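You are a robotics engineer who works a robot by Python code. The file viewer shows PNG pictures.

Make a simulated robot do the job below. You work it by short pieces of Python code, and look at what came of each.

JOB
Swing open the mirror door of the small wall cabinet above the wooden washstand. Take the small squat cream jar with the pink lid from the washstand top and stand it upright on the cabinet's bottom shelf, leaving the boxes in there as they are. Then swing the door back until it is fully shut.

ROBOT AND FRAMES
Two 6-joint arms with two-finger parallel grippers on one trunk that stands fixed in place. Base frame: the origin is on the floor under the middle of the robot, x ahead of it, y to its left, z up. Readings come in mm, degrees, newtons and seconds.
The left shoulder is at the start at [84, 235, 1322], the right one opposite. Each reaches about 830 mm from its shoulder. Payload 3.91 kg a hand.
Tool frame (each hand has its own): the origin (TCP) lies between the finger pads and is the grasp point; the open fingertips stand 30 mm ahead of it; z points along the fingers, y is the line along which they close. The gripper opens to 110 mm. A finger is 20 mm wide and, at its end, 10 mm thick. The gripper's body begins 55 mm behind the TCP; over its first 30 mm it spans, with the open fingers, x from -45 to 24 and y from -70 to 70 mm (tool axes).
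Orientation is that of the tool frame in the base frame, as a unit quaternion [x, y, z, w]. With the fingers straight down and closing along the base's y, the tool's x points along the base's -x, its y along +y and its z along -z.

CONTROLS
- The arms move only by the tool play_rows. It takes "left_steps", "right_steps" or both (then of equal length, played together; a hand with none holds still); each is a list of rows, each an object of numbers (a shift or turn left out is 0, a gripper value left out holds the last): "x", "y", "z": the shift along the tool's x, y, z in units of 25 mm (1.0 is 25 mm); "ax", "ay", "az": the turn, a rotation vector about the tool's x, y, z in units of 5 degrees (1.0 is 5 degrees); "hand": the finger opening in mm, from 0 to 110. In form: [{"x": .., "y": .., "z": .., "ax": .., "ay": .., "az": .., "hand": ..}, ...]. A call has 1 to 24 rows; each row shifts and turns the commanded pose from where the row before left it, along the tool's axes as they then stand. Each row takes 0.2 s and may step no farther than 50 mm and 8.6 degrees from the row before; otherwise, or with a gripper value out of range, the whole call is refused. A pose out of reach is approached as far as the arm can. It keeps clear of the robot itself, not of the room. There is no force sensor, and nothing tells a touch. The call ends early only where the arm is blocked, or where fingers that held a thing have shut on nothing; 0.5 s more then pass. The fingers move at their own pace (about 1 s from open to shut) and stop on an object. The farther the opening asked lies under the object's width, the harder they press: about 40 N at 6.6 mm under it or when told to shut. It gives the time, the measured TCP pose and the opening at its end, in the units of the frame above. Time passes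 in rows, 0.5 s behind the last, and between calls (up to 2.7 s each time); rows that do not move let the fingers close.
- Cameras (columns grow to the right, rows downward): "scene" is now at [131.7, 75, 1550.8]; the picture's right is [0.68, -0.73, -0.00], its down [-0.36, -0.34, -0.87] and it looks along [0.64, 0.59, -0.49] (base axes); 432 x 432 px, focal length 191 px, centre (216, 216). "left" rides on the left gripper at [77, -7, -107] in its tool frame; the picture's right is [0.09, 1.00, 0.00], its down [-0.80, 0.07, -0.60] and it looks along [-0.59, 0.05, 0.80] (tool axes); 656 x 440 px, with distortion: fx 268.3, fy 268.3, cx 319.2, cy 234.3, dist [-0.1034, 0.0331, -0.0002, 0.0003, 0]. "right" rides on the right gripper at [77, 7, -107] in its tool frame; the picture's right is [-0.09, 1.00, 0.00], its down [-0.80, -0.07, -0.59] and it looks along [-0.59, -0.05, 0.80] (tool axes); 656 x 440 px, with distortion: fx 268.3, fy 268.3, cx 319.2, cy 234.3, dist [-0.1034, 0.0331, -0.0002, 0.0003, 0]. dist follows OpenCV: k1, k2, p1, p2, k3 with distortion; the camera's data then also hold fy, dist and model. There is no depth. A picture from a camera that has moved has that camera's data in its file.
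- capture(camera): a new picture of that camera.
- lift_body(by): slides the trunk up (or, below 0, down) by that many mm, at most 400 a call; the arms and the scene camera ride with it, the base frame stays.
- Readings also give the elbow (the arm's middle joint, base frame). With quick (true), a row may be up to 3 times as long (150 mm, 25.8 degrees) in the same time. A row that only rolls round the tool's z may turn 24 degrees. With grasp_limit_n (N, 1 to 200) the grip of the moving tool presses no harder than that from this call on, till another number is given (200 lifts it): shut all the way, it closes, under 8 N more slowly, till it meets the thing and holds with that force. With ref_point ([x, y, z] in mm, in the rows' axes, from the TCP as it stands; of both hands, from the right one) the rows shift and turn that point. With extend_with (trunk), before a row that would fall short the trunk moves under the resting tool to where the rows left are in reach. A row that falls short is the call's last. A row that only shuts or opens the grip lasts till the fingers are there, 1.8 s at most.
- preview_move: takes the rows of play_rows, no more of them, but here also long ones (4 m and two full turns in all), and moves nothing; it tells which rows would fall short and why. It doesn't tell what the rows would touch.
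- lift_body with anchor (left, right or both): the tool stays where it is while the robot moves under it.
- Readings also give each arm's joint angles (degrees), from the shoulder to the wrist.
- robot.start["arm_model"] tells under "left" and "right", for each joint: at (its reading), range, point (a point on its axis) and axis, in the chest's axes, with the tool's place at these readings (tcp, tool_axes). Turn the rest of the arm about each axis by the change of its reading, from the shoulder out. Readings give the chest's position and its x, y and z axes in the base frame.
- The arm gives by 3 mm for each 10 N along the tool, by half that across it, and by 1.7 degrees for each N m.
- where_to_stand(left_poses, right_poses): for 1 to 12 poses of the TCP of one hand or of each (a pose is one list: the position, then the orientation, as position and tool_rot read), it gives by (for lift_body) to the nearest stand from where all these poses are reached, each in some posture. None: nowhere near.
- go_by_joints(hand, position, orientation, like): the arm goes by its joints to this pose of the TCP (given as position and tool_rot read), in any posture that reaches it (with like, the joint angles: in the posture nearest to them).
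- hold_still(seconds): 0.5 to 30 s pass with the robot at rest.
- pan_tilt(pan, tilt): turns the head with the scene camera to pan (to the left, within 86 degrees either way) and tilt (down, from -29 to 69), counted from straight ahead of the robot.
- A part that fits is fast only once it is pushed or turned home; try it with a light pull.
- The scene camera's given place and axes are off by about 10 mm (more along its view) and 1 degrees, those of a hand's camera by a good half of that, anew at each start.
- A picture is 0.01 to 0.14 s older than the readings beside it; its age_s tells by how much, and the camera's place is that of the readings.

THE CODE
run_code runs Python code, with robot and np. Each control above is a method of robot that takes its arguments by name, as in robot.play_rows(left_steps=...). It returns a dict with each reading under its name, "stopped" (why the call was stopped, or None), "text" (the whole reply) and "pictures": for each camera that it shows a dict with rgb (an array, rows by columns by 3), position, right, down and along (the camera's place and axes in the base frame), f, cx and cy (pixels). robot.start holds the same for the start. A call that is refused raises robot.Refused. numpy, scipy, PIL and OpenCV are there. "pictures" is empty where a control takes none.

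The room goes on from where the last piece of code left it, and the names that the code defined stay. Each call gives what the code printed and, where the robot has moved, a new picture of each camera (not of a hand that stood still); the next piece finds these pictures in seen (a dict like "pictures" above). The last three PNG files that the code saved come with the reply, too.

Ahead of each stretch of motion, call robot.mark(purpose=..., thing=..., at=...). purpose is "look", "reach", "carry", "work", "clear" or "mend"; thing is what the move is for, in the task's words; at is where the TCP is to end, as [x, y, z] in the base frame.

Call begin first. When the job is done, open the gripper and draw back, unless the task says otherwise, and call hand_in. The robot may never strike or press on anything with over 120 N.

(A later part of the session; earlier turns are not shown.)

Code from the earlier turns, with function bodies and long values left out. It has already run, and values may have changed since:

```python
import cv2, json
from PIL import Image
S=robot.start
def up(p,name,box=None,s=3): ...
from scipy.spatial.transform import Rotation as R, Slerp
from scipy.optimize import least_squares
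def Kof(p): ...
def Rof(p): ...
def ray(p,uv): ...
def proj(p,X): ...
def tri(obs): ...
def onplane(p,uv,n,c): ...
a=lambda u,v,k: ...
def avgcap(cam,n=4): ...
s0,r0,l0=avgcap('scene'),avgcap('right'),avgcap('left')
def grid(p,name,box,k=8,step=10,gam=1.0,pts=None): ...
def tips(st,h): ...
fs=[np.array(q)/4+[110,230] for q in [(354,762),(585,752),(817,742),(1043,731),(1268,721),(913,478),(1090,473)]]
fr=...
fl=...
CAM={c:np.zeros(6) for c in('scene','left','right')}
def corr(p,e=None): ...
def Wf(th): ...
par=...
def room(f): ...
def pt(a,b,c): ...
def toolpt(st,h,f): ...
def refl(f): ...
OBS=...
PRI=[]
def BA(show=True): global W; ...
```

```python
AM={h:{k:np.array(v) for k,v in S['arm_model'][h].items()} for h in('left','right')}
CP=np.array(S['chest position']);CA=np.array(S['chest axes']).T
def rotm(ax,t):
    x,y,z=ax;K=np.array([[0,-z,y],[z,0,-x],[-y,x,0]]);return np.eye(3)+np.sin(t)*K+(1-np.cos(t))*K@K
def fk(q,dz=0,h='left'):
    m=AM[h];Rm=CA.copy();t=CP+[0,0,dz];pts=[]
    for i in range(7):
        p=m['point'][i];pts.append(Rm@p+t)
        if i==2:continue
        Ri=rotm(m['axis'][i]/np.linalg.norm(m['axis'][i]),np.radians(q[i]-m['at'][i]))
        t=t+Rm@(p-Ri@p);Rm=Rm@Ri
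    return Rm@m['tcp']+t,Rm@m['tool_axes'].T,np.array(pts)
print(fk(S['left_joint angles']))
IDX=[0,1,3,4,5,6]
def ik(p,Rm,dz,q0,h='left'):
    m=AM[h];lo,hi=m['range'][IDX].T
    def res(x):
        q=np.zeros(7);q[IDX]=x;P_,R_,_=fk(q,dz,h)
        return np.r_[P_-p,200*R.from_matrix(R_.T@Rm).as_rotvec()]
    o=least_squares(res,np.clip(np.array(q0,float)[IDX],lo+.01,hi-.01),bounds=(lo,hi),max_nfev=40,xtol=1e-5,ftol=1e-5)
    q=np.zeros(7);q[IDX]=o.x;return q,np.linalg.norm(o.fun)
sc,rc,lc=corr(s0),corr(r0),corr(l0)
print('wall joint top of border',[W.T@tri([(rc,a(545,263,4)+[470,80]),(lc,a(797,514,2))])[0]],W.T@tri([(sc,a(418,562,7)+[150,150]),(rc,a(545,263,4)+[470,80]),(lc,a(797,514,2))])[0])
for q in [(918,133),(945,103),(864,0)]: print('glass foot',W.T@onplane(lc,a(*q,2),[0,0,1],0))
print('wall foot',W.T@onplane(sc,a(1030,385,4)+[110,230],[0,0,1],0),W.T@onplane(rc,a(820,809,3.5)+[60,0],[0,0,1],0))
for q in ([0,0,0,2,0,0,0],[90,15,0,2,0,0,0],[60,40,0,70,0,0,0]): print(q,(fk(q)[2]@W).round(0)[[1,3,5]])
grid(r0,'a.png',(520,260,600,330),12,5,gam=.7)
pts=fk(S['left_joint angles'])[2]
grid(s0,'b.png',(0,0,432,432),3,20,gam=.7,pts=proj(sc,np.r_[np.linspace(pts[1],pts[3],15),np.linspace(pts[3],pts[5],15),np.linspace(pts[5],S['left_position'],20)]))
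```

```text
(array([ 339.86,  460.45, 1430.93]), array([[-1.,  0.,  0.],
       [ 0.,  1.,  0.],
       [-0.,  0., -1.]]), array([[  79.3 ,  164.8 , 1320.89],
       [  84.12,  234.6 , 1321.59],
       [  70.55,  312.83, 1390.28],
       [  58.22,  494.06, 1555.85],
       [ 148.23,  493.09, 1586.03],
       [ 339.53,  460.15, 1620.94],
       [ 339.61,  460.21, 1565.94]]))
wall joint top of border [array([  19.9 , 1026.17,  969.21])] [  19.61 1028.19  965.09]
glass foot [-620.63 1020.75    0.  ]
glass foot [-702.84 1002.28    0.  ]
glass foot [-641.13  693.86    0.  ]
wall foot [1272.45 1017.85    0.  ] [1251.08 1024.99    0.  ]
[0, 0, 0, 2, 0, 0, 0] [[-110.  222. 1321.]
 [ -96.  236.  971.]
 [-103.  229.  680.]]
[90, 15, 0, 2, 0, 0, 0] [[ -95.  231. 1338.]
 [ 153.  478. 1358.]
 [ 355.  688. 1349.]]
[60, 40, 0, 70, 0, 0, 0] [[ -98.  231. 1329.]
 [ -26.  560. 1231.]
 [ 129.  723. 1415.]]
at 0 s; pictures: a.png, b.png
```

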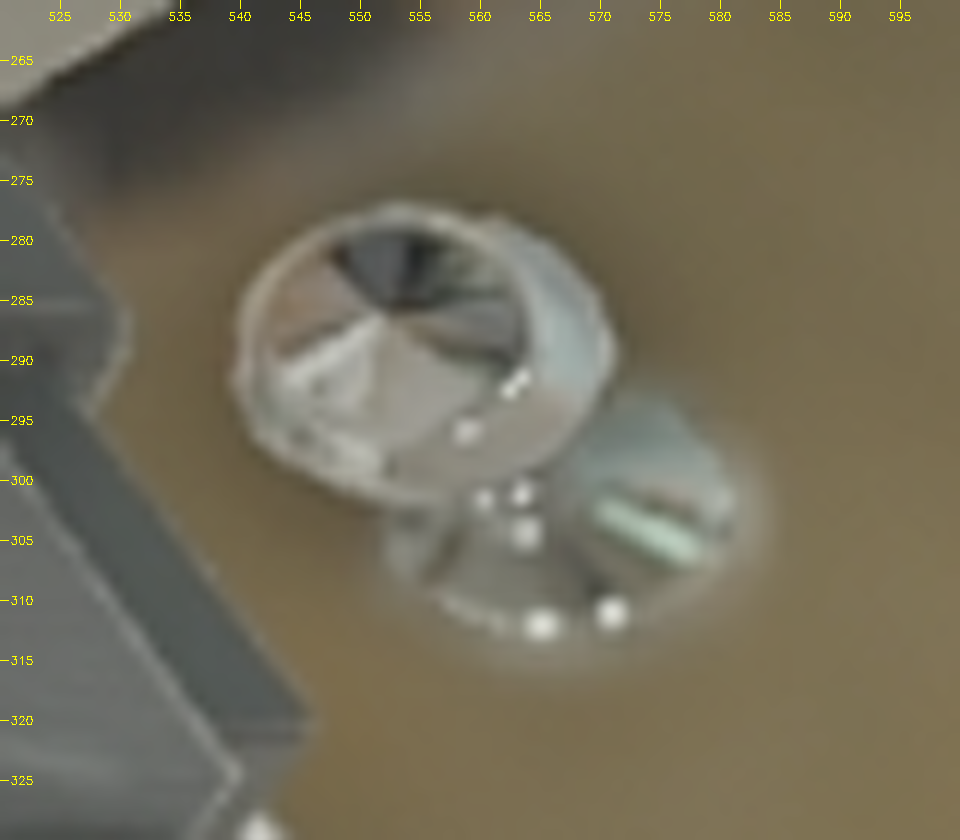

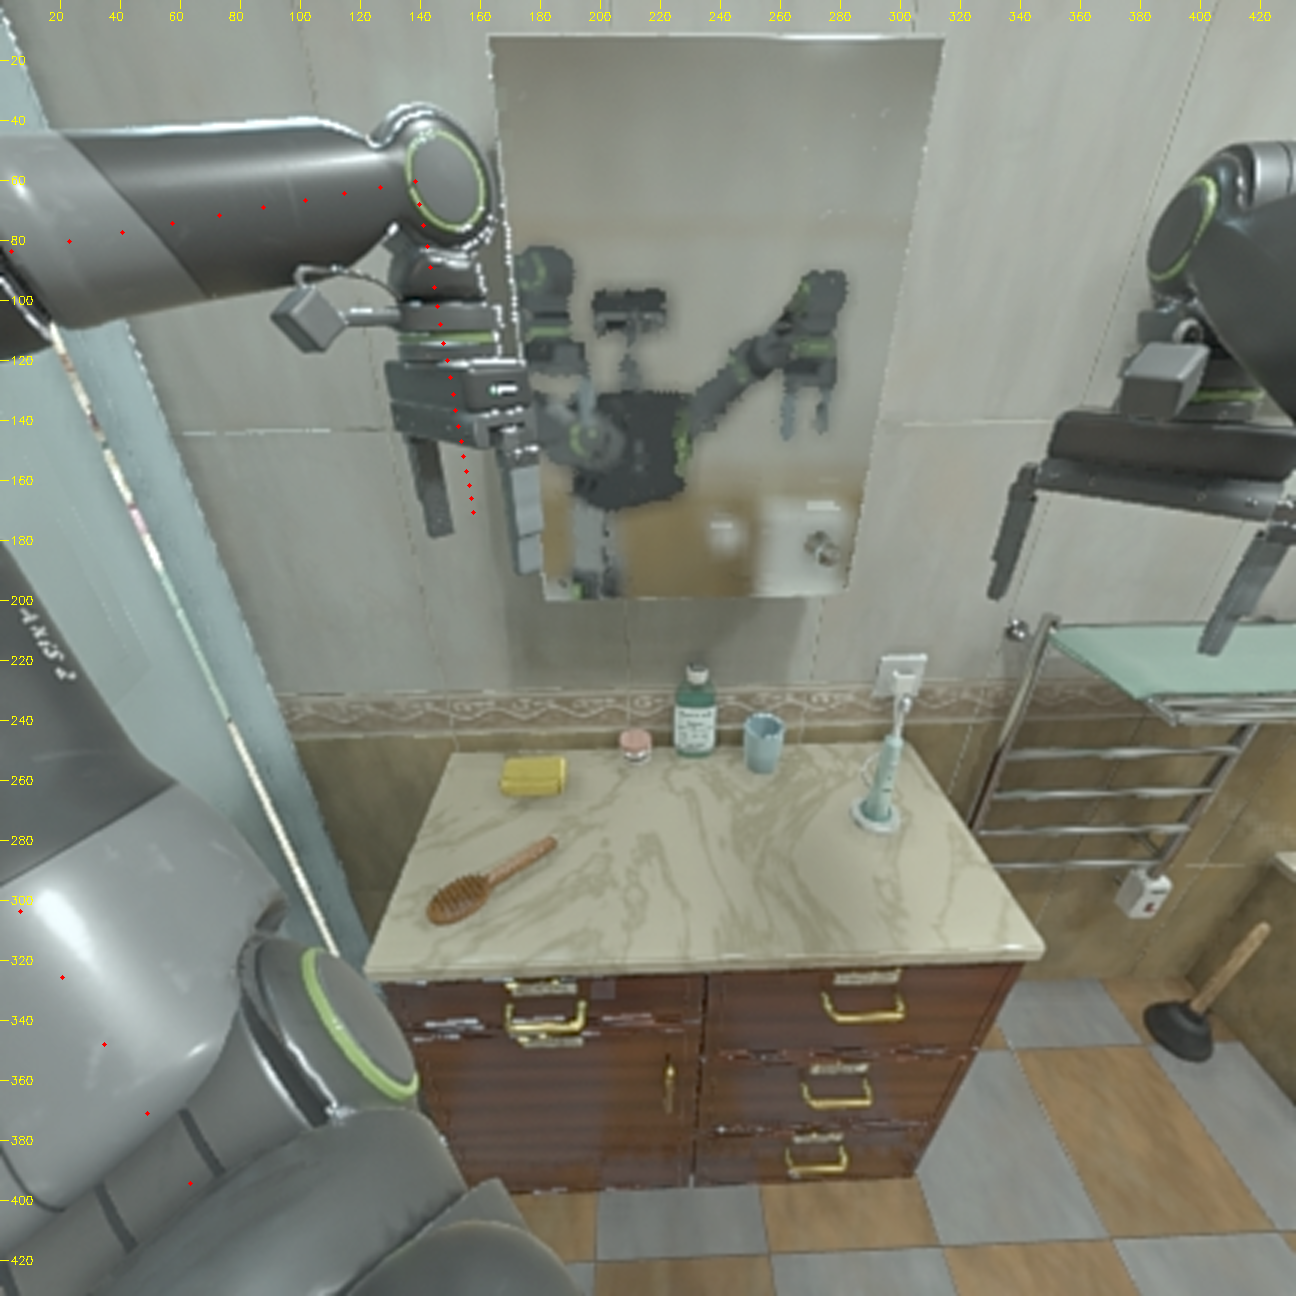

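```python
def ori(psi,phi=0,rho=0):
    ps,ph=np.radians([psi,phi])
    z=np.array([np.sin(ps)*np.cos(ph),np.cos(ps)*np.cos(ph),-np.sin(ph)]);x=np.array([np.sin(ps)*np.sin(ph),np.cos(ps)*np.sin(ph),np.cos(ph)])
    return W@np.c_[x,np.cross(z,x),z]@rotm([0,0,1],np.radians(rho))
def pose(u,d,z,psi,phi=0,rho=0): return W@np.array([u,d,z],float),ori(psi,phi,rho)
HG=np.array([-88.,875.,0])
def swing(P_,al):
    Rz=rotm([0,0,1],-np.radians(al));h=W@HG;return h+Rz@(P_[0]-h),Rz@P_[1]
KN=np.array([285,843,1287.])
def knobpose(de,phi,rho,back=20):
    Rm=ori(de,phi,rho);return W@KN-back*Rm[:,2],Rm
# table of wrist places
from scipy.spatial import cKDTree
import time;t0=time.time()
QT=np.array([[a1,a2,0,a4,0,0,0] for a1 in range(-66,171,8) for a2 in range(-20,148,6) for a4 in range(4,145,7)],float)
WT=np.array([fk(q)[2][5] for q in QT]);dn=QT[:,1]<102
TR={'down':(cKDTree(WT[dn]),QT[dn]),'up':(cKDTree(WT[~dn]),QT[~dn])}
def wrist_sol(q,Rm):
    q=np.array(q,float);q[4:]=0;_,R0,_=fk(q);ax=[]
    for i in(4,5,6):
        q2=q.copy();q2[i]=1;v=R.from_matrix(fk(q2)[1]@R0.T).as_rotvec();ax.append(v/np.linalg.norm(v))
    B=np.c_[np.cross(ax[1],ax[0]),ax[1],ax[0]];sg=np.sign(ax[0]@ax[2])
    e=R.from_matrix(B.T@Rm@R0.T@B).as_euler('ZYZ',degrees=True);wr=lambda x:(x+180)%360-180
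    return [np.r_[q[:4],e[0],e[1],sg*e[2]],np.r_[q[:4],wr(e[0]+180),-e[1],sg*wr(e[2]+180)]]
def ikall(P_,dz,br='down'):
    w=P_[0]-190*P_[1][:,2];T,Q=TR[br];dd,i=T.query(w-[0,0,dz])
    if dd>60:return []
    q=Q[i].copy();lo,hi=AM['left']['range'].T
    for it in range(12):
        f=fk(q,dz)[2][5];e=w-f
        if np.linalg.norm(e)<.3:break
        J=np.array([fk(q+.1*np.eye(7)[k],dz)[2][5]-f for k in(0,1,3)]).T*10
        st=np.linalg.solve(J.T@J+1e-3*np.eye(3),J.T@e);q[[0,1,3]]+=st*min(1,15/abs(st).max());q=np.clip(q,lo,hi)
    else:return []
    return [x for x in wrist_sol(q,P_[1]) if (x>=lo-1e-6).all() and (x<=hi+1e-6).all()]
print(time.time()-t0)
DZ=list(range(-650,101,50));print(DZ)
for de in(-15,0,20):
  for phi in(-20,0,20):
    print('de',de,'phi',phi)
    for al in(0,30,50,65,80,90,100):
        print('  ',al,'\t',''.join('#' if ikall(swing(knobpose(de,phi,0),al),dz) else '.' for dz in DZ))
```

```text
1.8590798377990723
[-650, -600, -550, -500, -450, -400, -350, -300, -250, -200, -150, -100, -50, 0, 50, 100]
de -15 phi -20
   0 	 .......#########
   30 	 ################
   50 	 ..#######....###
   65 	 ######.........#
   80 	 ####...........#
   90 	 ###.............
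   100 	 .##.............
de -15 phi 0
   0 	 ........########
   30 	 .###############
   50 	 ...#.....#.....#
   65 	 ##..###.........
   80 	 #..##...........
   90 	 ...##...........
   100 	 ....#...........
de -15 phi 20
   0 	 .........#######
   30 	 ...###.....#####
   50 	 ................
   65 	 .......#........
   80 	 ................
   90 	 ................
   100 	 ................
de 0 phi -20
   0 	 .....###########
   30 	 ..##############
   50 	 ##########...###
   65 	 #####.........##
   80 	 ###............#
   90 	 ###.............
   100 	 .##.............
de 0 phi 0
   0 	 ......##########
   30 	 ...#############
   50 	 ###########....#
   65 	 ######.........#
   80 	 .####...........
   90 	 ...##...........
   100 	 ....#...........
de 0 phi 20
   0 	 ........########
   30 	 .....#....######
   50 	 ..#.....#####..#
   65 	 ......##........
   80 	 ................
   90 	 ................
   100 	 ................
de 20 phi -20
   0 	 ....############
   30 	 .###############
   50 	 #######....#####
   65 	 #####.........##
   80 	 ####...........#
   90 	 .###...........#
   100 	 ...#...........#
de 20 phi 0
   0 	 .....###########
   30 	 .###############
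   50 	 .#######.....###
   65 	 .#####..........
   80 	 ..###...........
   90 	 ...##...........
   100 	 .....#..........
de 20 phi 20
   0 	 .......#########
   30 	 ...#############
   50 	 ..#..#####....##
   65 	 .....##.........
   80 	 .....##.........
   90 	 ................
   100 	 ................
at 0 s; pictures: none, as the robot has not moved
```

```python
DZ=list(range(-700,126,25));print(''.join(f'{d//100:<4d}' for d in DZ[::4]))
def line(P_): return ''.join('.du#'[bool(ikall(P_,dz))+2*bool(ikall(P_,dz,'up'))] for dz in DZ)
for de in(-40,-20,0,15,30):
  for phi in(-45,-30,-12,0):
    print('de',de,'phi',phi)
    for al in(0,50,70,85,100):
        print(line(swing(knobpose(de,phi,0),al)),al)
print('shelf')
for u in(0,100,200,260):
  for psi in(0,20):
    for phi in(10,25):
        print(line(pose(u,925,1265,psi,phi)),u,psi,phi)
print('jar')
for psi in(-10,0,15):
    for phi in(15,25,35):
        print(line(pose(29,975,870,psi,phi)),psi,phi)
```

```text
-7  -6  -5  -4  -3  -2  -1  0   1   
de -40 phi -45
.................................. 0
dddddddddddddddddddddddddddddddddd 50
...ddddd######..............dddddd 70
dd#####....................###dddd 85
#####..........................ddd 100
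de -40 phi -30
.................................. 0
dddddddddddddddddddddddddddddddddd 50
.....ddddd####.................ddd 70
dddd####......................dddd 85
dd####...........................d 100
de -40 phi -12
.................................. 0
ddddddddddddddddddddddd....ddddddd 50
............uu##.................. 70
ddddd.u####......................d 85
..dd#####......................... 100
de -40 phi 0
.................................. 0
..ddddddd.............dd.....ddddd 50
..............uuu#................ 70
.dd.....uuu#...................... 85
......uuuu#....................... 100
de -20 phi -45
..................ddd.d........... 0
..dddddddddddddddddddddddddddddddd 50
ddddd#####................dddddddd 70
d#####......................##dddd 85
#####.........................dddd 100
de -20 phi -30
................dddddddddddd...... 0
.....dddddddddddddd......ddddddddd 50
dddddd####...................ddddd 70
ddd####........................ddd 85
.d####..........................dd 100
de -20 phi -12
.................d.ddddddddddddd.. 0
.......ddddddddddddd..........dddd 50
dddddddd####....................#d 70
.dddd####......................... 85
....d####......................... 100
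de -20 phi 0
...................d.ddddddddddddd 0
................................dd 50
.ddd......####.................... 70
..dd..uu###....................... 85
......uuuu#....................... 100
de 0 phi -45
...........ddddddddddddddddd.d.... 0
ddddddddddddddddddddddddddddddddd. 50
dddd####..................dddddddd 70
d#####.......................##ddd 85
d####.........................dddd 100
de 0 phi -30
...........ddddddddddddddddddddddd 0
dddddddddddddd#######ddddddddddddd 50
dddd#####....................ddddd 70
dd#####........................#dd 85
..d####........................ddd 100
de 0 phi -12
............dddddddddddddddddddddd 0
dddddddddddddd#######u.......ddddd 50
.ddddd#####.....................d# 70
..dd#####......................... 85
......####........................ 100
de 0 phi 0
.............ddddddddddddddddddddd 0
..dddddddddddddd#######........ddd 50
..dddddd####.....................d 70
......u####....................... 85
........uu#....................... 100
de 15 phi -45
..........ddddddddddddddddddddd... 0
ddddddddddd#########dddddddddddddd 50
ddd#####..................#ddddddd 70
d#####......................d##ddd 85
dd####........................#ddd 100
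de 15 phi -30
.........ddddddddddddddddddddddddd 0
dddddddddd###############ddddddddd 50
dddd#####....................ddddd 70
dd#####.......................###d 85
...d####.......................#dd 100
de 15 phi -12
..........dddddddddddddddddddddddd 0
.dddddddddd######........####ddddd 50
.ddddd#####.....................dd 70
...d#####........................# 85
.......d##......................## 100
de 15 phi 0
...........ddddddddddddddddddddddd 0
..ddddddddddd#####.........####ddd 50
...dddd#####...................... 70
......u####....................... 85
..........u#...................... 100
de 30 phi -45
.........ddddddddddddddddddddddd.. 0
dddddddddd############dddddddddddd 50
ddd######.................dddddddd 70
d######.....................dddddd 85
.dd###............................ 100
de 30 phi -30
........dddddddddddddddddddddddddd 0
ddddddddd########...######dddddddd 50
dddd#####...................#ddddd 70
.d######......................dddd 85
....d####......................... 100
de 30 phi -12
...........ddddddddddddddddddddddd 0
..dddddddd######..........####dddd 50
..dddd#####....................#dd 70
.....#####......................d# 85
........dd##....................## 100
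de 30 phi 0
.............ddddddddddddddddddddd 0
...dddddddd######...........####dd 50
....ddd######....................# 70
.......u####...................... 85
............d....................# 100
shelf
...........ddddddddddddddddddddddd 0 0 10
...............ddddddddddddddddddd 0 0 25
............dddddd#########ddddddd 0 20 10
..............dddddddddd#ddddddddd 0 20 25
.............ddddddddddddddddddddd 100 0 10
................dddddddddddddddddd 100 0 25
................dddddddddddddddddd 100 20 10
..................dddddddddddddddd 100 20 25
................dddddddddddddddddd 200 0 10
....................dddddddddddddd 200 0 25
................dddddddddddddddddd 200 20 10
....................dddddddddddddd 200 20 25
....................dddddddddddddd 260 0 10
........................dddddddd.d 260 0 25
.................ddddddddddddddddd 260 20 10
.....................ddddddddddddd 260 20 25
jar
.dddddddddddddddddddddd........... -10 15
...d.dddddddddddddddddd........... -10 25
......dd.ddddddddddddd............ -10 35
dddddddddddddddddddddd.d.......... 0 15
..ddddddddddddddddddddd........... 0 25
.....dddddddddddddddddd........... 0 35
.dddddddddddddddddddd.dd.......... 15 15
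...ddddddddddddddddddd.d.......... 15 25
......dddddddddddddddddd.......... 15 35
at 0 s; pictures: none, as the robot has not moved
```

```python
def spheres(q,dz,wd=110,h='left'):
    p,Rm,pts=fk(q,dz,h);out=[]
    for t in np.linspace(0,1,10): out.append((*(pts[1]*(1-t)+pts[3]*t),70-10*t,0))
    for t in np.linspace(0,1,10): out.append((*(pts[3]*(1-t)+pts[5]*t),58-20*t,1))
    for z in(-190,-160,-130,-105): out.append((*(p+Rm@[0,0,z]),48,2))
    for x in(-25,4):
        for y in(-50,-25,0,25,50): out.append((*(p+Rm@[x,y,-75]),26,3))
    for y in(-20,6):out.append((*(p+Rm@[88,y,-120]),28,4))
    for sg in(-1,1):
        for z in(-45,-25,-5,10,21): out.append((*(p+Rm@[0,sg*(wd/2+6),z]),12,5))
    o=np.array(out);o[:,:3]=o[:,:3]@W;return o
def boxd(X,lo,hi):
    c=(np.array(lo)+hi)/2;e=np.abs(X-c)-(np.array(hi)-lo)/2;return np.linalg.norm(np.maximum(e,0),axis=1)+np.minimum(e.max(1),0)
def doord(o,al):
    X=(o[:,:3]-HG)@rotm([0,0,1],np.radians(al)).T+HG
    d=boxd(X,[par['dl'],par['dd'],par['db']],[par['dr'],par['dd']+20,par['dt']])-o[:,3]
    return np.array([d[o[:,4]==k].min() for k in range(6)]).round()
for de,phi in((0,-30),(10,-30),(0,-38)):
  print(de,phi)
  for al in(0,20,40,60,70,80,90,100):
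    for q in ikall(swing(knobpose(de,phi,0),al),110):
        o=spheres(q,110,30);print(al,q.round(),(fk(q,110)[2][[3,5]]@W).round().tolist(),doord(o,al))
for u,psi in((10,0),(100,0),(100,15),(200,0),(250,10)):
  for dz in(-275,-200):
    for q in ikall(pose(u,925,1280,psi,20),dz)[:2]:
        print(u,psi,dz,q.round(),(fk(q,dz)[2][3]@W).round(),[doord(spheres(q,dz,80),al).min() for al in(80,90,100)],[[doord(spheres(q2,dz,80),al).min() for al in(80,90,100)] for q2 in ikall(pose(u,810,1280,psi,20),dz)[:1]])
for dz in(-275,-200):print(ikall(pose(29,975,870,0,22),dz))
```

```text
0 -30
0 [ 53.  11.   0.  28.  59.  59. 124.] [[86.0, 459.0, 1247.0], [285.0, 661.0, 1182.0]] [346. 169.  82.  66. 159.   9.]
0 [  53.   11.    0.   28. -121.  -59.  -56.] [[86.0, 459.0, 1247.0], [285.0, 661.0, 1182.0]] [346. 170.  82.  66. 159.   9.]
20 [ 22.   8.   0.  85.  67.  31. 109.] [[-26.0, 362.0, 1119.0], [189.0, 546.0, 1182.0]] [403. 169.  82.  66. 159.   9.]
20 [  22.    8.    0.   85. -113.  -31.  -71.] [[-26.0, 362.0, 1119.0], [189.0, 546.0, 1182.0]] [403. 169.  82.  66. 159.   9.]
40 [  0.  13.   0. 113.  62.  12. 127.] [[-149.0, 292.0, 1090.0], [60.0, 471.0, 1182.0]] [422. 169.  82.  66. 159.   9.]
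40 [   0.   13.    0.  113. -118.  -12.  -53.] [[-149.0, 292.0, 1090.0], [60.0, 471.0, 1182.0]] [422. 169.  82.  66. 159.   9.]
60 [ -22.   36.    0.  124. -147.  -23.    2.] [[-330.0, 287.0, 1165.0], [-87.0, 445.0, 1182.0]] [300. 169.  82.  66. 159.   9.]
70 [ -34.   52.    0.  122.   34.   42. -168.] [[-403.0, 307.0, 1255.0], [-161.0, 451.0, 1182.0]] [242. 169.  82.  66. 159.   9.]
70 [ -34.   52.    0.  122. -146.  -42.   12.] [[-403.0, 307.0, 1255.0], [-161.0, 451.0, 1182.0]] [242. 169.  82.  66. 159.   9.]
80 [ -45.   67.    0.  115.   35.   65. -161.] [[-433.0, 334.0, 1344.0], [-234.0, 471.0, 1182.0]] [198. 169.  82.  66. 159.   9.]
80 [ -45.   67.    0.  115. -145.  -65.   19.] [[-433.0, 334.0, 1344.0], [-234.0, 470.0, 1182.0]] [198. 169.  82.  66. 159.   9.]
90 [ -52.   75.    0.  104.   33.   85. -152.] [[-435.0, 357.0, 1396.0], [-302.0, 502.0, 1182.0]] [167. 169.  82.  66. 159.   9.]
90 [ -52.   75.    0.  104. -147.  -85.   28.] [[-435.0, 357.0, 1396.0], [-302.0, 502.0, 1182.0]] [167. 169.  82.  66. 159.   9.]
100 [ -51.   77.    0.   89.   28.  102. -140.] [[-431.0, 366.0, 1401.0], [-363.0, 545.0, 1182.0]] [142. 168.  82.  65. 159.   9.]
100 [ -51.   77.    0.   89. -152. -102.   40.] [[-431.0, 366.0, 1401.0], [-363.0, 545.0, 1182.0]] [142. 168.  82.  65. 159.   9.]
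10 -30
0 [ 47.  14.   0.  40.  57.  47. 129.] [[53.0, 456.0, 1216.0], [253.0, 664.0, 1182.0]] [349. 167.  80.  56. 153.   5.]
0 [  47.   14.    0.   40. -123.  -47.  -51.] [[53.0, 456.0, 1216.0], [254.0, 664.0, 1182.0]] [349. 167.  80.  56. 153.   5.]
20 [ 20.  12.   0.  87.  62.  22. 123.] [[-52.0, 372.0, 1118.0], [161.0, 560.0, 1182.0]] [402. 167.  80.  56. 153.   5.]
20 [  20.   12.    0.   87. -118.  -22.  -57.] [[-52.0, 372.0, 1118.0], [161.0, 560.0, 1182.0]] [402. 167.  80.  56. 153.   5.]
40 [ -0.  19.   0. 111.  32.  10. 168.] [[-179.0, 318.0, 1101.0], [38.0, 494.0, 1182.0]] [421. 167.  80.  56. 153.   5.]
40 [  -0.   19.    0.  111. -148.  -10.  -12.] [[-179.0, 318.0, 1101.0], [38.0, 494.0, 1182.0]] [421. 167.  80.  56. 153.   5.]
60 [ -21.   42.    0.  120.   21.   30. -158.] [[-344.0, 316.0, 1186.0], [-100.0, 474.0, 1182.0]] [299. 167.  80.  56. 153.   5.]
60 [ -21.   42.    0.  120. -159.  -30.   22.] [[-344.0, 316.0, 1186.0], [-100.0, 474.0, 1182.0]] [299. 167.  80.  56. 153.   5.]
70 [ -32.   56.    0.  117.   26.   49. -154.] [[-403.0, 331.0, 1268.0], [-170.0, 482.0, 1182.0]] [241. 167.  80.  56. 153.   5.]
70 [ -32.   56.    0.  117. -154.  -49.   26.] [[-403.0, 331.0, 1268.0], [-170.0, 482.0, 1182.0]] [241. 167.  80.  56. 153.   5.]
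80 [ -41.   68.    0.  110.   28.   70. -149.] [[-426.0, 351.0, 1342.0], [-237.0, 502.0, 1182.0]] [198. 167.  80.  56. 153.   5.]
80 [ -41.   68.    0.  110. -152.  -70.   31.] [[-426.0, 351.0, 1342.0], [-236.0, 502.0, 1182.0]] [198. 167.  80.  56. 153.   5.]
90 [ -46.   75.    0.   99.   25.   89. -141.] [[-428.0, 366.0, 1381.0], [-299.0, 534.0, 1182.0]] [164. 167.  80.  56. 153.   5.]
90 [ -46.   75.    0.   99. -155.  -89.   39.] [[-428.0, 366.0, 1381.0], [-299.0, 533.0, 1182.0]] [164. 167.  80.  56. 153.   5.]
100 [ -44.   76.    0.   84.   21.  107. -130.] [[-424.0, 374.0, 1380.0], [-355.0, 575.0, 1182.0]] [137. 165.  80.  56. 153.   5.]
100 [ -44.   76.    0.   84. -159. -107.   50.] [[-424.0, 374.0, 1380.0], [-355.0, 575.0, 1182.0]] [137. 165.  80.  56. 153.   5.]
0 -38
20 [ 24.   9.   0.  77.  48.  38. 129.] [[-21.0, 370.0, 1124.0], [195.0, 562.0, 1158.0]] [392. 160.  73.  56. 158.   9.]
20 [  24.    9.    0.   77. -132.  -38.  -51.] [[-21.0, 370.0, 1124.0], [195.0, 562.0, 1158.0]] [392. 160.  73.  56. 158.   9.]
40 [  2.  12.   0. 106.  31.  22. 157.] [[-139.0, 295.0, 1089.0], [71.0, 484.0, 1158.0]] [416. 160.  73.  56. 158.   9.]
40 [   2.   12.    0.  106. -149.  -22.  -23.] [[-139.0, 295.0, 1089.0], [71.0, 484.0, 1158.0]] [416. 160.  73.  56. 158.   9.]
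60 [ -19.   31.    0.  119.   22.   32. -170.] [[-304.0, 278.0, 1144.0], [-73.0, 453.0, 1158.0]] [299. 160.  73.  56. 158.   9.]
60 [ -19.   31.    0.  119. -158.  -32.   10.] [[-304.0, 278.0, 1144.0], [-72.0, 453.0, 1158.0]] [299. 160.  73.  56. 158.   9.]
70 [ -30.   45.    0.  118.   27.   48. -163.] [[-379.0, 292.0, 1214.0], [-146.0, 457.0, 1158.0]] [240. 160.  73.  56. 158.   9.]
70 [ -30.   45.    0.  118. -153.  -48.   17.] [[-379.0, 292.0, 1214.0], [-146.0, 457.0, 1158.0]] [240. 160.  73.  56. 158.   9.]
80 [ -39.   58.    0.  112.   30.   67. -156.] [[-421.0, 314.0, 1292.0], [-218.0, 473.0, 1158.0]] [197. 160.  73.  56. 158.   9.]
80 [ -39.   58.    0.  112. -150.  -67.   24.] [[-421.0, 314.0, 1292.0], [-218.0, 473.0, 1158.0]] [197. 160.  73.  56. 158.   9.]
90 [ -45.   67.    0.  102.   29.   86. -147.] [[-433.0, 336.0, 1345.0], [-286.0, 502.0, 1158.0]] [170. 160.  73.  56. 158.   9.]
90 [ -45.   67.    0.  102. -151.  -86.   33.] [[-433.0, 336.0, 1345.0], [-285.0, 502.0, 1158.0]] [170. 160.  73.  56. 158.   9.]
100 [ -45.   71.    0.   88.   27.  104. -135.] [[-431.0, 351.0, 1361.0], [-347.0, 542.0, 1158.0]] [147. 157.  73.  56. 158.   9.]
100 [ -45.   71.    0.   88. -153. -104.   45.] [[-431.0, 351.0, 1361.0], [-347.0, 542.0, 1158.0]] [147. 157.  73.  56. 158.   9.]
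10 0 -275 [  86.   54.    0.   50.    1.  -77. -166.] [ -56.  575. 1120.] [np.float64(-37.0), np.float64(1.0), np.float64(15.0)] [[np.float64(-49.0), np.float64(-6.0), np.float64(35.0)]]
10 0 -200 [  71.   56.    0.   63.    6.  -78. -159.] [ -88.  582. 1126.] [np.float64(-51.0), np.float64(-19.0), np.float64(15.0)] [[np.float64(-50.0), np.float64(-32.0), np.float64(7.0)]]
100 0 -275 [  94.   44.    0.   38.  -11.  -71. -161.] [   9.  556. 1145.] [np.float64(13.0), np.float64(53.0), np.float64(100.0)] [[np.float64(28.0), np.float64(74.0), np.float64(118.0)]]
100 0 -200 [  79.   45.    0.   54.   -6.  -75. -157.] [ -11.  572. 1140.] [np.float64(4.0), np.float64(29.0), np.float64(75.0)] [[np.float64(13.0), np.float64(55.0), np.float64(89.0)]]
100 15 -200 [  76.   50.    0.   57.   14.  -72. -168.] [ -47.  579. 1135.] [np.float64(-23.0), np.float64(14.0), np.float64(52.0)] [[np.float64(-28.0), np.float64(13.0), np.float64(51.0)]]
200 0 -200 [ 91.  34.   0.  30. 160.  64.  31.] [  64.  539. 1194.] [np.float64(-8.0), np.float64(41.0), np.float64(101.0)] [[np.float64(51.0), np.float64(75.0), np.float64(123.0)]]
200 0 -200 [  91.   34.    0.   30.  -20.  -64. -149.] [  64.  539. 1194.] [np.float64(-8.0), np.float64(41.0), np.float64(101.0)] [[np.float64(51.0), np.float64(75.0), np.float64(123.0)]]
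250 10 -200 [  98.   32.    0.   16.  -15.  -52. -154.] [  77.  523. 1229.] [np.float64(-14.0), np.float64(43.0), np.float64(106.0)] [[np.float64(49.0), np.float64(78.0), np.float64(126.0)]]
[array([  43.17,   44.48,    0.  ,   51.73,   -4.17,  -44.97, -137.61])]
[array([  41.73,   40.49,    0.  ,   41.98,  -12.4 ,  -34.52, -130.14])]
at 0 s; pictures: none, as the robot has not moved
```

```python
PRE=knobpose(0,-30,0,back=85)
qs=ikall(PRE,110);print(qs)
qpre=[q for q in qs if q[5]<0][0]
q0=np.array(S['left_joint angles']);qr=np.array(S['right_joint angles'])
oR=spheres(qr,110,110,'right')
def selfd(o,oR): return (np.linalg.norm(o[:,None,:3]-oR[None,:,:3],axis=2)-o[:,None,3]-oR[None,:,3]).min().round()
for t in np.linspace(0,1,15):
    q=q0+(qpre-q0)*t;p,Rm,pts=fk(q,110);o=spheres(q,110)
    print(round(t,2),(p@W).round(),(Rm[:,2]@W),(pts[3]@W).round(),doord(o,0).min(),selfd(o,oR),(o[:,0]-o[:,3]).min().round())
for al in range(0,101,10):
    q=[q for q in ikall(swing(knobpose(0,-30,0),al),110) if q[5]<0]
    print(al,q and q[0].round(),doord(oR,al).min(),q and selfd(spheres(q[0],110),oR))
```

```text
[array([ 43.01,   6.5 ,   0.  ,  43.66,  59.27,  58.65, 117.02]), array([  43.01,    6.5 ,    0.  ,   43.66, -120.73,  -58.65,  -62.98])]
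0.0 [ -85.  566. 1541.] [ 0.  0. -1.] [-308.  391. 1666.] 220.0 275.0 -368.0
0.07 [-111.  641. 1525.] [ 0.01  0.21 -0.98] [-324.  421. 1624.] 165.0 275.0 -384.0
0.14 [-137.  711. 1507.] [-0.01  0.39 -0.92] [-332.  450. 1579.] 122.0 275.0 -392.0
0.21 [-162.  774. 1485.] [-0.06  0.53 -0.84] [-331.  476. 1531.] 94.0 275.0 -391.0
0.29 [-185.  827. 1457.] [-0.15  0.64 -0.75] [-322.  497. 1482.] 72.0 274.0 -382.0
0.36 [-202.  868. 1425.] [-0.26  0.71 -0.66] [-304.  515. 1434.] 49.0 274.0 -364.0
0.43 [-209.  898. 1391.] [-0.38  0.74 -0.55] [-279.  528. 1388.] 31.0 274.0 -339.0
0.5 [-203.  918. 1356.] [-0.48  0.76 -0.44] [-247.  535. 1344.] 19.0 273.0 -307.0
0.57 [-181.  927. 1324.] [-0.56  0.76 -0.31] [-208.  537. 1305.] -9.0 273.0 -268.0
0.64 [-143.  929. 1296.] [-0.61  0.78 -0.17] [-166.  532. 1271.] -32.0 273.0 -226.0
0.71 [ -86.  921. 1275.] [-0.6   0.8  -0.02] [-120.  521. 1242.] -35.0 272.0 -180.0
0.79 [ -13.  905. 1259.] [-0.53  0.84  0.13] [ -72.  504. 1219.] -30.0 272.0 -172.0
0.86 [  76.  876. 1250.] [-0.41  0.87  0.27] [ -23.  481. 1203.] -15.0 272.0 -172.0
0.93 [ 178.  832. 1245.] [-0.23  0.89  0.4 ] [  23.  451. 1194.] -6.0 251.0 -171.0
1.0 [ 285.  769. 1245.] [0.   0.87 0.5 ] [  67.  416. 1191.] 65.0 210.0 -171.0
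0 [  53.   11.    0.   28. -121.  -59.  -56.] 301.0 209.0
10 [  35.    9.    0.   64. -116.  -43.  -67.] 229.0 183.0
20 [  22.    8.    0.   85. -113.  -31.  -71.] 162.0 186.0
30 [  11.    8.    0.  101. -111.  -20.  -68.] 111.0 207.0
40 [   0.   13.    0.  113. -118.  -12.  -53.] 94.0 200.0
50 [ -11.   22.    0.  121. -140.  -12.  -18.] 106.0 222.0
60 [ -22.   36.    0.  124. -147.  -23.    2.] 152.0 267.0
70 [ -34.   52.    0.  122. -146.  -42.   12.] 199.0 280.0
80 [ -45.   67.    0.  115. -145.  -65.   19.] 262.0 280.0
90 [ -52.   75.    0.  104. -147.  -85.   28.] 333.0 280.0
100 [ -51.   77.    0.   89. -152. -102.   40.] 403.0 280.0
at 0 s; pictures: none, as the robot has not moved
```

```python
def interp(A,B,t): return A[0]*(1-t)+B[0]*t, A[1]@R.from_rotvec(t*R.from_matrix(A[1].T@B[1]).as_rotvec()).as_matrix()
def cabd(o): return (boxd(o[:,:3],[par['dl'],par['dd'],par['db']],[par['dr'],1030,par['dt']])-o[:,3]).min().round()
out=[]
for u in(0,60,120):
 for d in(620,670):
  for z in(1250,1350,1450):
   for psi in(-10,20):
    for phi in(20,45,70):
     V=pose(u,d,z,psi,phi)
     for q1 in ikall(V,110):
      if q1[5]>0:continue
      Ps=[];cl=[];an=0;Rp=None
      for t in np.linspace(0,1,9):
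        q=q0+(q1-q0)*t;p,Rm,_=fk(q,110);Ps.append(p);cl.append(cabd(spheres(q,110)))
        if Rp is not None:an+=R.from_matrix(Rp.T@Rm).magnitude()
        Rp=Rm
      an+=R.from_matrix(Rp.T@PRE[1]).magnitude()
      L=np.linalg.norm(np.diff(Ps+[PRE[0]],axis=0),axis=1).sum()
      out.append((round(L),round(np.degrees(an)),min(cl),(u,d,z,psi,phi),q1.round()))
out.sort(key=lambda x:x[0]+2*x[1])
for o in out[:15]:print(o)
```

```text
(557, 236, np.float64(148.0), (0, 670, 1450, 20, 45), array([  30.,   93.,    0.,  121.,   69.,  -90., -122.]))
(662, 193, np.float64(100.0), (0, 670, 1350, -10, 20), array([  23.,   45.,    0.,  132.,  -14., -114., -132.]))
(579, 235, np.float64(147.0), (0, 670, 1350, 20, 45), array([  11.,   91.,    0.,  126.,   57.,  -78., -114.]))
(629, 214, np.float64(110.0), (0, 670, 1350, 20, 20), array([ -5.,  92.,   0., 135.,  17., -69., -92.]))
(588, 235, np.float64(165.0), (0, 620, 1350, 20, 45), array([   5.,  102.,    0.,  136.,   58.,  -73., -100.]))
(618, 220, np.float64(137.0), (60, 670, 1450, 20, 20), array([  33.,   68.,    0.,  132.,   29.,  -97., -125.]))
(624, 220, np.float64(122.0), (60, 670, 1350, 20, 20), array([  17.,   57.,    0.,  133.,   13.,  -88., -127.]))
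(591, 237, np.float64(145.0), (60, 670, 1350, 20, 45), array([  30.,   61.,    0.,  124.,   41., -106., -129.]))
(682, 197, np.float64(78.0), (60, 670, 1350, -10, 20), array([  30.,   28.,    0.,  126.,  -31., -110., -145.]))
(637, 220, np.float64(161.0), (60, 620, 1450, 20, 20), array([  36.,   63.,    0.,  141.,   28., -110., -124.]))
(640, 223, np.float64(111.0), (120, 670, 1350, 20, 20), array([  27.,   37.,    0.,  128.,    1.,  -94., -144.]))
(581, 257, np.float64(158.0), (0, 620, 1350, 20, 70), array([  29.,   78.,    0.,  121.,   77., -110., -120.]))
(582, 257, np.float64(118.0), (0, 670, 1350, 20, 70), array([  32.,   73.,    0.,  110.,   70., -111., -131.]))
(657, 221, np.float64(146.0), (60, 620, 1350, 20, 20), array([  17.,   51.,    0.,  142.,    9.,  -98., -130.]))
(660, 222, np.float64(120.0), (120, 670, 1450, 20, 20), array([  43.,   45.,    0.,  127.,   12., -107., -143.]))
at 0 s; pictures: none, as the robot has not moved
```

```python
ST=S
def cur(h='left'): return np.array(ST[h+'_position'],float),R.from_quat(ST[h+'_tool_rot']).as_matrix()
def desc(P_):
    z=P_[1][:,2]@W;psi=np.degrees(np.arctan2(z[0],z[1]));phi=-np.degrees(np.arcsin(z[2]))
    rho=np.degrees(R.from_matrix(ori(psi,phi).T@P_[1]).as_rotvec()[2]);return np.r_[P_[0]@W,psi,phi,rho].round(1)
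def dzn(): return ST['chest position'][2]-CP[2]
def note(res):
    global ST;ST=res
    print('t',res['time'],'stopped',res['stopped'],'L',desc(cur()),'w',res['left_width'],'q',res['left_joint angles'],'dz',round(dzn(),1));return res
def rows(path,start=None,hand=None):
    A=start or cur();out=[]
    for i,B in enumerate(path):
        d=A[1].T@(B[0]-A[0])/25;r_=np.degrees(R.from_matrix(A[1].T@B[1]).as_rotvec())/5
        row=dict(zip(('x','y','z','ax','ay','az'),map(float,np.r_[d,r_])))
        if hand is not None: row['hand']=float(hand[i] if np.ndim(hand) else hand)
        out.append(row);A=B
    return out
def seg(A,B,mm=35,deg=7):
    n=int(np.ceil(max(np.linalg.norm(B[0]-A[0])/mm,np.degrees(R.from_matrix(A[1].T@B[1]).magnitude())/deg,1e-6)))
    return [interp(A,B,(i+1)/n) for i in range(n)]
def track(path,dz,q):
    out=[]
    for P_ in path:
        q,e=ik(*P_,dz,q);out.append((q,e))
    return out
V1=pose(60,670,1350,15,20);qv=[q for q in ikall(V1,110) if q[5]<0][0];print(qv)
for q,e in track(seg(V1,PRE),110,qv):print(q.round(),round(e,1),cabd(spheres(q,110)))
robot.mark(purpose='reach',thing='mirror door knob',at=PRE[0].tolist())
note(robot.lift_body(by=110))
s1,r1,l1=avgcap('scene'),avgcap('right'),avgcap('left');ST1=ST
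note(robot.go_by_joints(hand='left',position=V1[0].tolist(),orientation=R.from_matrix(V1[1]).as_quat().tolist(),like=qv.tolist()))
s2,l2=avgcap('scene'),avgcap('left');ST2=ST
print(robot.preview_move(left_steps=rows(seg(cur(),PRE),hand=56))['text'])
```

```text
[  19.66   51.12    0.    132.99    6.9   -94.63 -130.48]
[  20.   37.    0.  128.   -9.  -87. -140.] 0.0 136.0
[  20.   27.    0.  122.  -23.  -76. -143.] 0.0 125.0
[  21.   19.    0.  114.  -35.  -64. -141.] 0.0 115.0
[  22.   14.    0.  105.  -49.  -54. -134.] 0.0 104.0
[  25.   11.    0.   94.  -66.  -47. -120.] 0.0 94.0
[  29.    8.    0.   81.  -86.  -45. -101.] 0.0 84.0
[  34.    7.    0.   66. -106.  -48.  -81.] 0.0 75.0
[  43.    7.    0.   44. -121.  -59.  -63.] 0.0 65.0
t 1.8 stopped None L [ -83.5  575.8 1537.7 -161.6   89.7   26.6] w 110.0 q [15.9, 132.1, 0.0, 97.8, 133.8, -100.0, 9.8] dz 111.7
Traceback (most recent call last):
  File "code12", line 31, in <module>
    note(robot.go_by_joints(hand='left',position=V1[0].tolist(),orientation=R.from_matrix(V1[1]).as_quat().tolist(),like=qv.tolist()))
         ~~~~~~~~~~~~~~~~~~^^^^^^^^^^^^^^^^^^^^^^^^^^^^^^^^^^^^^^^^^^^^^^^^^^^^^^^^^^^^^^^^^^^^^^^^^^^^^^^^^^^^^^^^^^^^^^^^^^^^^^^^^^
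Refused: it found no way there; nothing moved
at 2 s; pictures: scene, right, left
```

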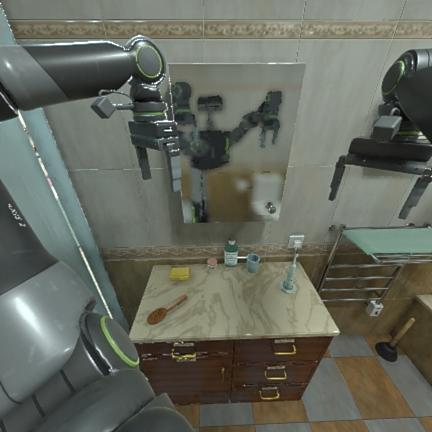

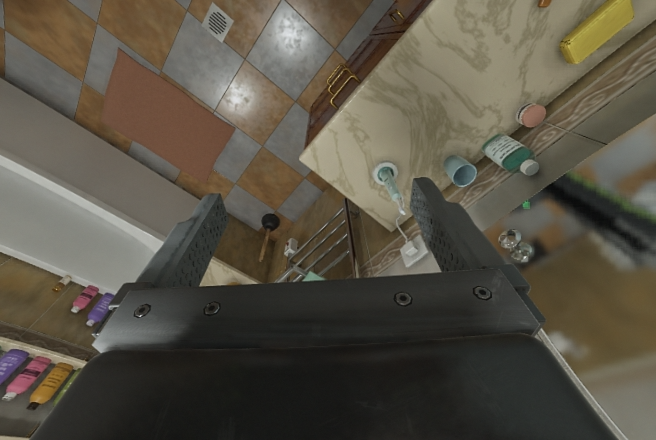

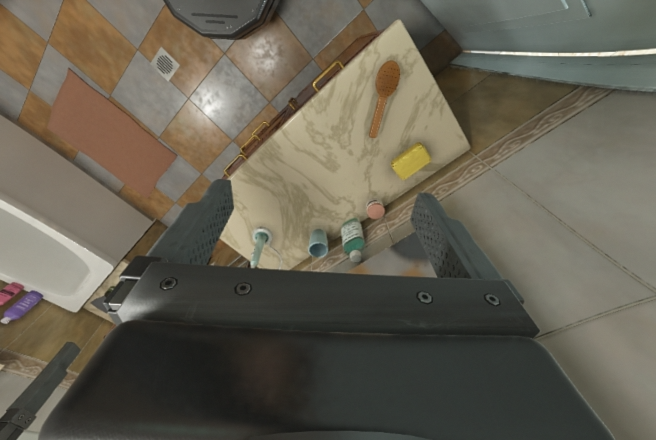

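```python
q0=np.array(ST['left_joint angles']);DZ0=dzn()
off=cur()[0]-fk(q0,DZ0)[0];print(off)
def jpath(qa,qb,n,dz): return [(fk(qa+(qb-qa)*t,dz)[0]+off,fk(qa+(qb-qa)*t,dz)[1]) for t in np.linspace(0,1,n+1)[1:]]
def orth(P_): return P_[0],R.from_matrix(P_[1]).as_matrix()
pa=[orth(x) for x in jpath(q0,qv,12,DZ0)]
for P_ in pa:print(desc(P_))
print(robot.preview_move(left_steps=rows(pa))['text'])
print(robot.preview_move(left_steps=rows(pa+[PRE]+[swing(knobpose(0,-30,0),al) for al in range(0,101,10)]))['text'])
def pl(P_): return P_[0].tolist()+R.from_matrix(P_[1]).as_quat().tolist()
print(robot.where_to_stand(left_poses=[pl(V1)])['text'])
for al in range(0,101,10):print(al,robot.where_to_stand(left_poses=[pl(swing(knobpose(0,-30,0),al))])['text'])
```

```text
[ 7.87  5.6  -3.74]
[ -94.2  602.  1502.   -36.3   85.5  -84.6]
[ -98.8  625.8 1467.6  -29.9   80.9  -76.7]
[ -97.2  647.1 1435.3  -23.    76.3  -69.1]
[ -89.6  665.6 1406.1  -16.1   71.3  -61.6]
[ -76.5  680.8 1380.7   -9.4   66.1  -54. ]
[ -58.8  692.4 1359.8   -3.2   60.4  -46.3]
[ -37.6  700.  1344.2    2.2   54.3  -38.5]
[ -14.6  703.6 1334.2    6.9   47.9  -30.6]
[   8.6  703.1 1330.    10.6   41.1  -22.7]
[  30.2  698.6 1331.3   13.2   34.1  -14.8]
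[  48.4  690.6 1337.7   14.7   27.    -7.3]
[  61.6  679.5 1347.9   15.    20.    -0. ]
left hand would fall short: row 10, 11, 12 (row 10: joint 2 at its end (1 is at the shoulder); short by 4.0 mm and 2.0 degrees; another posture of the arm reaches the last pose; with extend_with the robot looks for a place from which the rows are in reach)
left hand would fall short: row 10, 11, 12, 13, 14, 15, 16, 17, 18, 19, 20, 21, 22, 23, 24 (row 10: joint 2 at its end (1 is at the shoulder); short by 4.0 mm and 2.0 degrees; another posture of the arm reaches the last pose; with extend_with the robot looks for a place from which the rows are in reach)
by: 0.0
0 by: -200.0
10 by: -200.0
20 by: 0.0
30 by: 0.0
40 by: 0.0
50 by: 0.0
60 by: 0.0
70 by: 0.0
80 by: 0.0
90 by: 0.0
100 by: 0.0
at 2 s; pictures: scene
```

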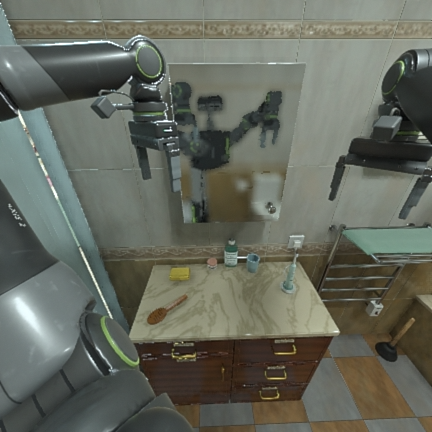

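```python
for de,phi,rho in((0,-30,0),(10,-30,0),(20,-30,0),(0,-22,0),(10,-22,0),(15,-15,0),(0,-30,180),(10,-22,180)):
    print(de,phi,rho,[robot.where_to_stand(left_poses=[pl(P_)])['text'][4:] for P_ in [knobpose(de,phi,rho,85)]+[swing(knobpose(de,phi,rho),al) for al in(0,10,20,40,60,80,90,100)]])
print(robot.preview_move(left_steps=rows([knobpose(0,-30,0)]))['text'])
print(robot.preview_move(left_steps=rows([PRE]))['text'])
```

```text
0 -30 0 ['-300.0', '-200.0', '-200.0', '0.0', '0.0', '0.0', '0.0', '0.0', '0.0']
10 -30 0 ['-300.0', '-200.0', '-200.0', '0.0', '0.0', '0.0', '0.0', '0.0', '0.0']
20 -30 0 ['-200.0', '-200.0', '-100.0', '0.0', '0.0', '0.0', '0.0', '0.0', '0.0']
0 -22 0 ['-200.0', '-200.0', '-100.0', '0.0', '0.0', '0.0', '0.0', '0.0', '0.0']
10 -22 0 ['-200.0', '-200.0', '-100.0', '0.0', '0.0', '0.0', '0.0', '0.0', '0.0']
15 -15 0 ['-100.0', '-200.0', '0.0', '0.0', '0.0', '0.0', '0.0', '0.0', '0.0']
0 -30 180 ['-300.0', '-200.0', '-200.0', '0.0', '0.0', '0.0', '0.0', '0.0', '0.0']
10 -22 180 ['-200.0', '-200.0', '-100.0', '0.0', '0.0', '0.0', '0.0', '0.0', '0.0']
left hand would fall short: row 1 (row 1: joint 2 at its end (1 is at the shoulder); short by 471.0 mm and 144.0 degrees; another posture of the arm reaches the last pose; with extend_with the robot looks for a place from which the rows are in reach)
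left hand would fall short: row 1 (row 1: joint 2 at its end (1 is at the shoulder); short by 464.0 mm and 144.0 degrees; another posture of the arm reaches the last pose; with extend_with the robot looks for a place from which the rows are in reach)
at 2 s; pictures: scene
```

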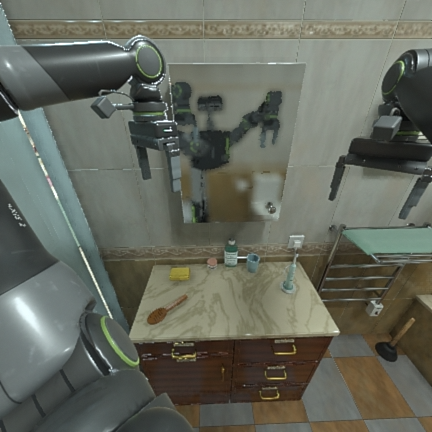

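```python
def okq(q):
    p,Rm,_=fk(q,DZ0);r_=robot.where_to_stand(left_poses=[pl(orth((p,Rm)))]);return r_['by']==0
J2=list(range(-4,37,4));print(J2)
for j1 in(-20,0,20,35,50,65,80,95):
    print(j1,'\t',''.join('#' if okq([j1,j2,0,60,-60,-40,-60]) else '.' for j2 in J2))
for de,phi in((0,-30),(10,-22),(0,0),(15,0),(15,-10)):
  for dz in(110,10,-90,-190):
    print(de,phi,dz,[[q.round().tolist() for q in ikall(P_,dz)][-1:] for P_ in(knobpose(de,phi,0,85),knobpose(de,phi,0))])
```

```text
[-4, 0, 4, 8, 12, 16, 20, 24, 28, 32, 36]
-20 	 ...........
0 	 ...........
20 	 ...........
35 	 ...........
50 	 ........###
65 	 ###########
80 	 .....######
95 	 .....######
0 -30 110 [[[43.0, 7.0, 0.0, 44.0, -121.0, -59.0, -63.0]], [[53.0, 11.0, 0.0, 28.0, -121.0, -59.0, -56.0]]]
0 -30 10 [[[43.0, 8.0, 0.0, 62.0, -107.0, -50.0, -84.0]], [[52.0, 14.0, 0.0, 50.0, -106.0, -49.0, -78.0]]]
0 -30 -90 [[[49.0, 11.0, 0.0, 72.0, -91.0, -47.0, -104.0]], [[57.0, 16.0, 0.0, 58.0, -91.0, -45.0, -97.0]]]
0 -30 -190 [[[58.0, 14.0, 0.0, 74.0, -77.0, -48.0, -119.0]], [[66.0, 19.0, 0.0, 59.0, -79.0, -44.0, -111.0]]]
10 -22 110 [[[34.0, 9.0, 0.0, 66.0, -103.0, -40.0, -78.0]], [[44.0, 13.0, 0.0, 52.0, -105.0, -40.0, -70.0]]]
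10 -22 10 [[[38.0, 11.0, 0.0, 79.0, -81.0, -39.0, -104.0]], [[47.0, 16.0, 0.0, 65.0, -82.0, -37.0, -96.0]]]
10 -22 -90 [[[46.0, 15.0, 0.0, 85.0, -62.0, -44.0, -125.0]], [[54.0, 19.0, 0.0, 70.0, -63.0, -39.0, -117.0]]]
10 -22 -190 [[[56.0, 18.0, 0.0, 86.0, -49.0, -49.0, -138.0]], [[64.0, 22.0, 0.0, 69.0, -50.0, -43.0, -130.0]]]
0 0 110 [[[41.0, 5.0, 0.0, 75.0, -65.0, -58.0, -120.0]], [[48.0, 12.0, 0.0, 59.0, -64.0, -53.0, -111.0]]]
0 0 10 [[[49.0, 8.0, 0.0, 81.0, -56.0, -65.0, -133.0]], [[55.0, 14.0, 0.0, 67.0, -53.0, -59.0, -126.0]]]
0 0 -90 [[[60.0, 12.0, 0.0, 82.0, -49.0, -72.0, -142.0]], [[64.0, 17.0, 0.0, 67.0, -46.0, -65.0, -135.0]]]
0 0 -190 [[[72.0, 15.0, 0.0, 77.0, -44.0, -77.0, -148.0]], [[76.0, 20.0, 0.0, 61.0, -41.0, -68.0, -142.0]]]
15 0 110 [[[34.0, 12.0, 0.0, 87.0, -44.0, -47.0, -133.0]], [[42.0, 16.0, 0.0, 70.0, -45.0, -40.0, -124.0]]]
15 0 10 [[[42.0, 16.0, 0.0, 93.0, -33.0, -59.0, -144.0]], [[49.0, 20.0, 0.0, 76.0, -33.0, -50.0, -138.0]]]
15 0 -90 [[[54.0, 20.0, 0.0, 94.0, -26.0, -69.0, -151.0]], [[59.0, 23.0, 0.0, 77.0, -25.0, -58.0, -146.0]]]
15 0 -190 [[[66.0, 24.0, 0.0, 89.0, -21.0, -75.0, -155.0]], [[71.0, 26.0, 0.0, 72.0, -20.0, -63.0, -152.0]]]
15 -10 110 [[[31.0, 11.0, 0.0, 81.0, -65.0, -37.0, -113.0]], [[41.0, 15.0, 0.0, 65.0, -69.0, -33.0, -103.0]]]
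15 -10 10 [[[38.0, 14.0, 0.0, 90.0, -47.0, -46.0, -133.0]], [[46.0, 19.0, 0.0, 74.0, -48.0, -40.0, -125.0]]]
15 -10 -90 [[[48.0, 18.0, 0.0, 93.0, -35.0, -55.0, -144.0]], [[55.0, 22.0, 0.0, 77.0, -35.0, -47.0, -138.0]]]
15 -10 -190 [[[60.0, 22.0, 0.0, 91.0, -28.0, -63.0, -151.0]], [[67.0, 25.0, 0.0, 74.0, -28.0, -53.0, -146.0]]]
at 2 s; pictures: scene
```

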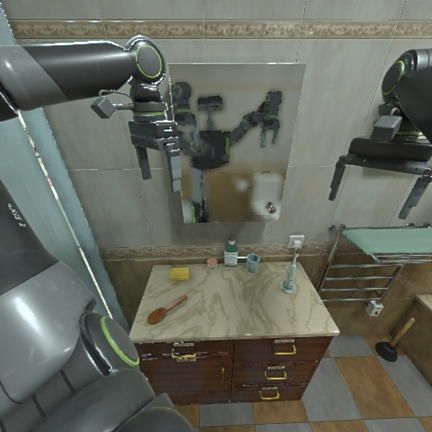

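```python
def gbj(P_,q): return robot.go_by_joints(hand='left',position=P_[0].tolist(),orientation=R.from_matrix(P_[1]).as_quat().tolist(),like=[float(x) for x in q])
for c in[(90,690,1330,25,25),(60,690,1330,25,35),(60,690,1330,20,45),(40,700,1300,25,45),(20,690,1350,20,55),(0,670,1350,20,70)]:
    V=pose(*c);qq=[q for q in ikall(V,DZ0) if q[5]<0]
    if not qq:continue
    q1=qq[0];cl=min(cabd(spheres(q0+(q1-q0)*t,DZ0)) for t in np.linspace(0,1,12))
    print(c,q1.round(),cl)
    if cl<80:continue
    try:
        note(gbj(V,q1));break
    except robot.Refused as e:print(e)
print(robot.preview_move(left_steps=rows([PRE]+[swing(knobpose(0,-30,0),al) for al in range(0,101,10)]))['text'])
```

```text
(90, 690, 1330, 25, 25) [  20.   52.    0.  126.   18.  -84. -135.] 114.0
it found no way there; nothing moved
(60, 690, 1330, 25, 35) [  19.   64.    0.  124.   34.  -86. -130.] 121.0
it found no way there; nothing moved
(60, 690, 1330, 20, 45) [  27.   59.    0.  120.   38. -101. -132.] 128.0
it found no way there; nothing moved
(40, 700, 1300, 25, 45) [  18.   67.    0.  119.   44.  -86. -133.] 113.0
t 5.8 stopped None L [  39.7  699.5 1300.4   24.9   45.1    0.1] w 110.0 q [17.3, 68.3, 0.0, 120.6, 44.2, -86.5, -131.2] dz 111.4
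every row is in reach
at 6 s; pictures: scene, left
```

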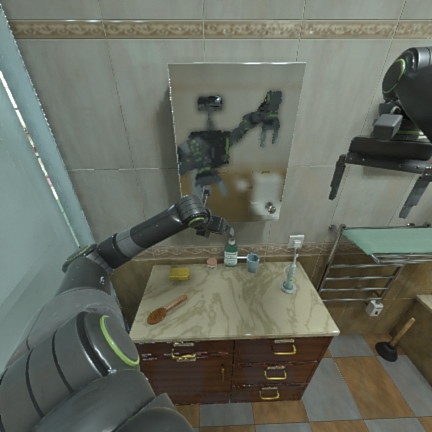

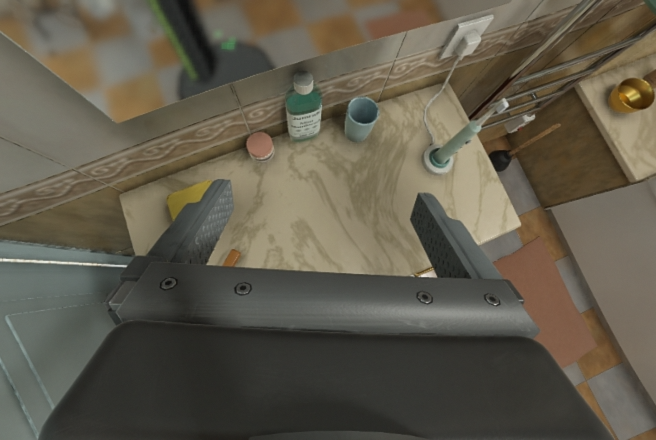

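```python
s2,l2=avgcap('scene'),avgcap('left');ST2=ST
pa=seg(cur(),PRE)
print([cabd(spheres(q,DZ0)) for q,e in track(pa,DZ0,ST['left_joint angles'])])
note(robot.play_rows(left_steps=rows(pa,hand=56)))
s3,l3=avgcap('scene'),avgcap('left');ST3=ST
kb=W@KN
grid(l3,'a.png',(220,110,420,270),6,10,pts=proj(corr(l3),[kb,kb+W[:,1]*22,kb+W[:,1]*44]))
grid(l2,'b.png',(0,0,656,280),2,20)
grid(s2,'c.png',(120,50,350,350),4,10)
```

```text
[np.float64(108.0), np.float64(103.0), np.float64(98.0), np.float64(93.0), np.float64(89.0), np.float64(85.0), np.float64(81.0), np.float64(77.0), np.float64(74.0), np.float64(71.0), np.float64(68.0), np.float64(65.0)]
t 8.8 stopped None L [ 285.5  771.7 1244.8   -0.3  -30.1   -0.4] w 56.1 q [42.0, 6.3, 0.0, 46.3, -120.4, -58.3, -64.1] dz 111.6
at 9 s; pictures: scene, left, a.png, b.png, c.png
```

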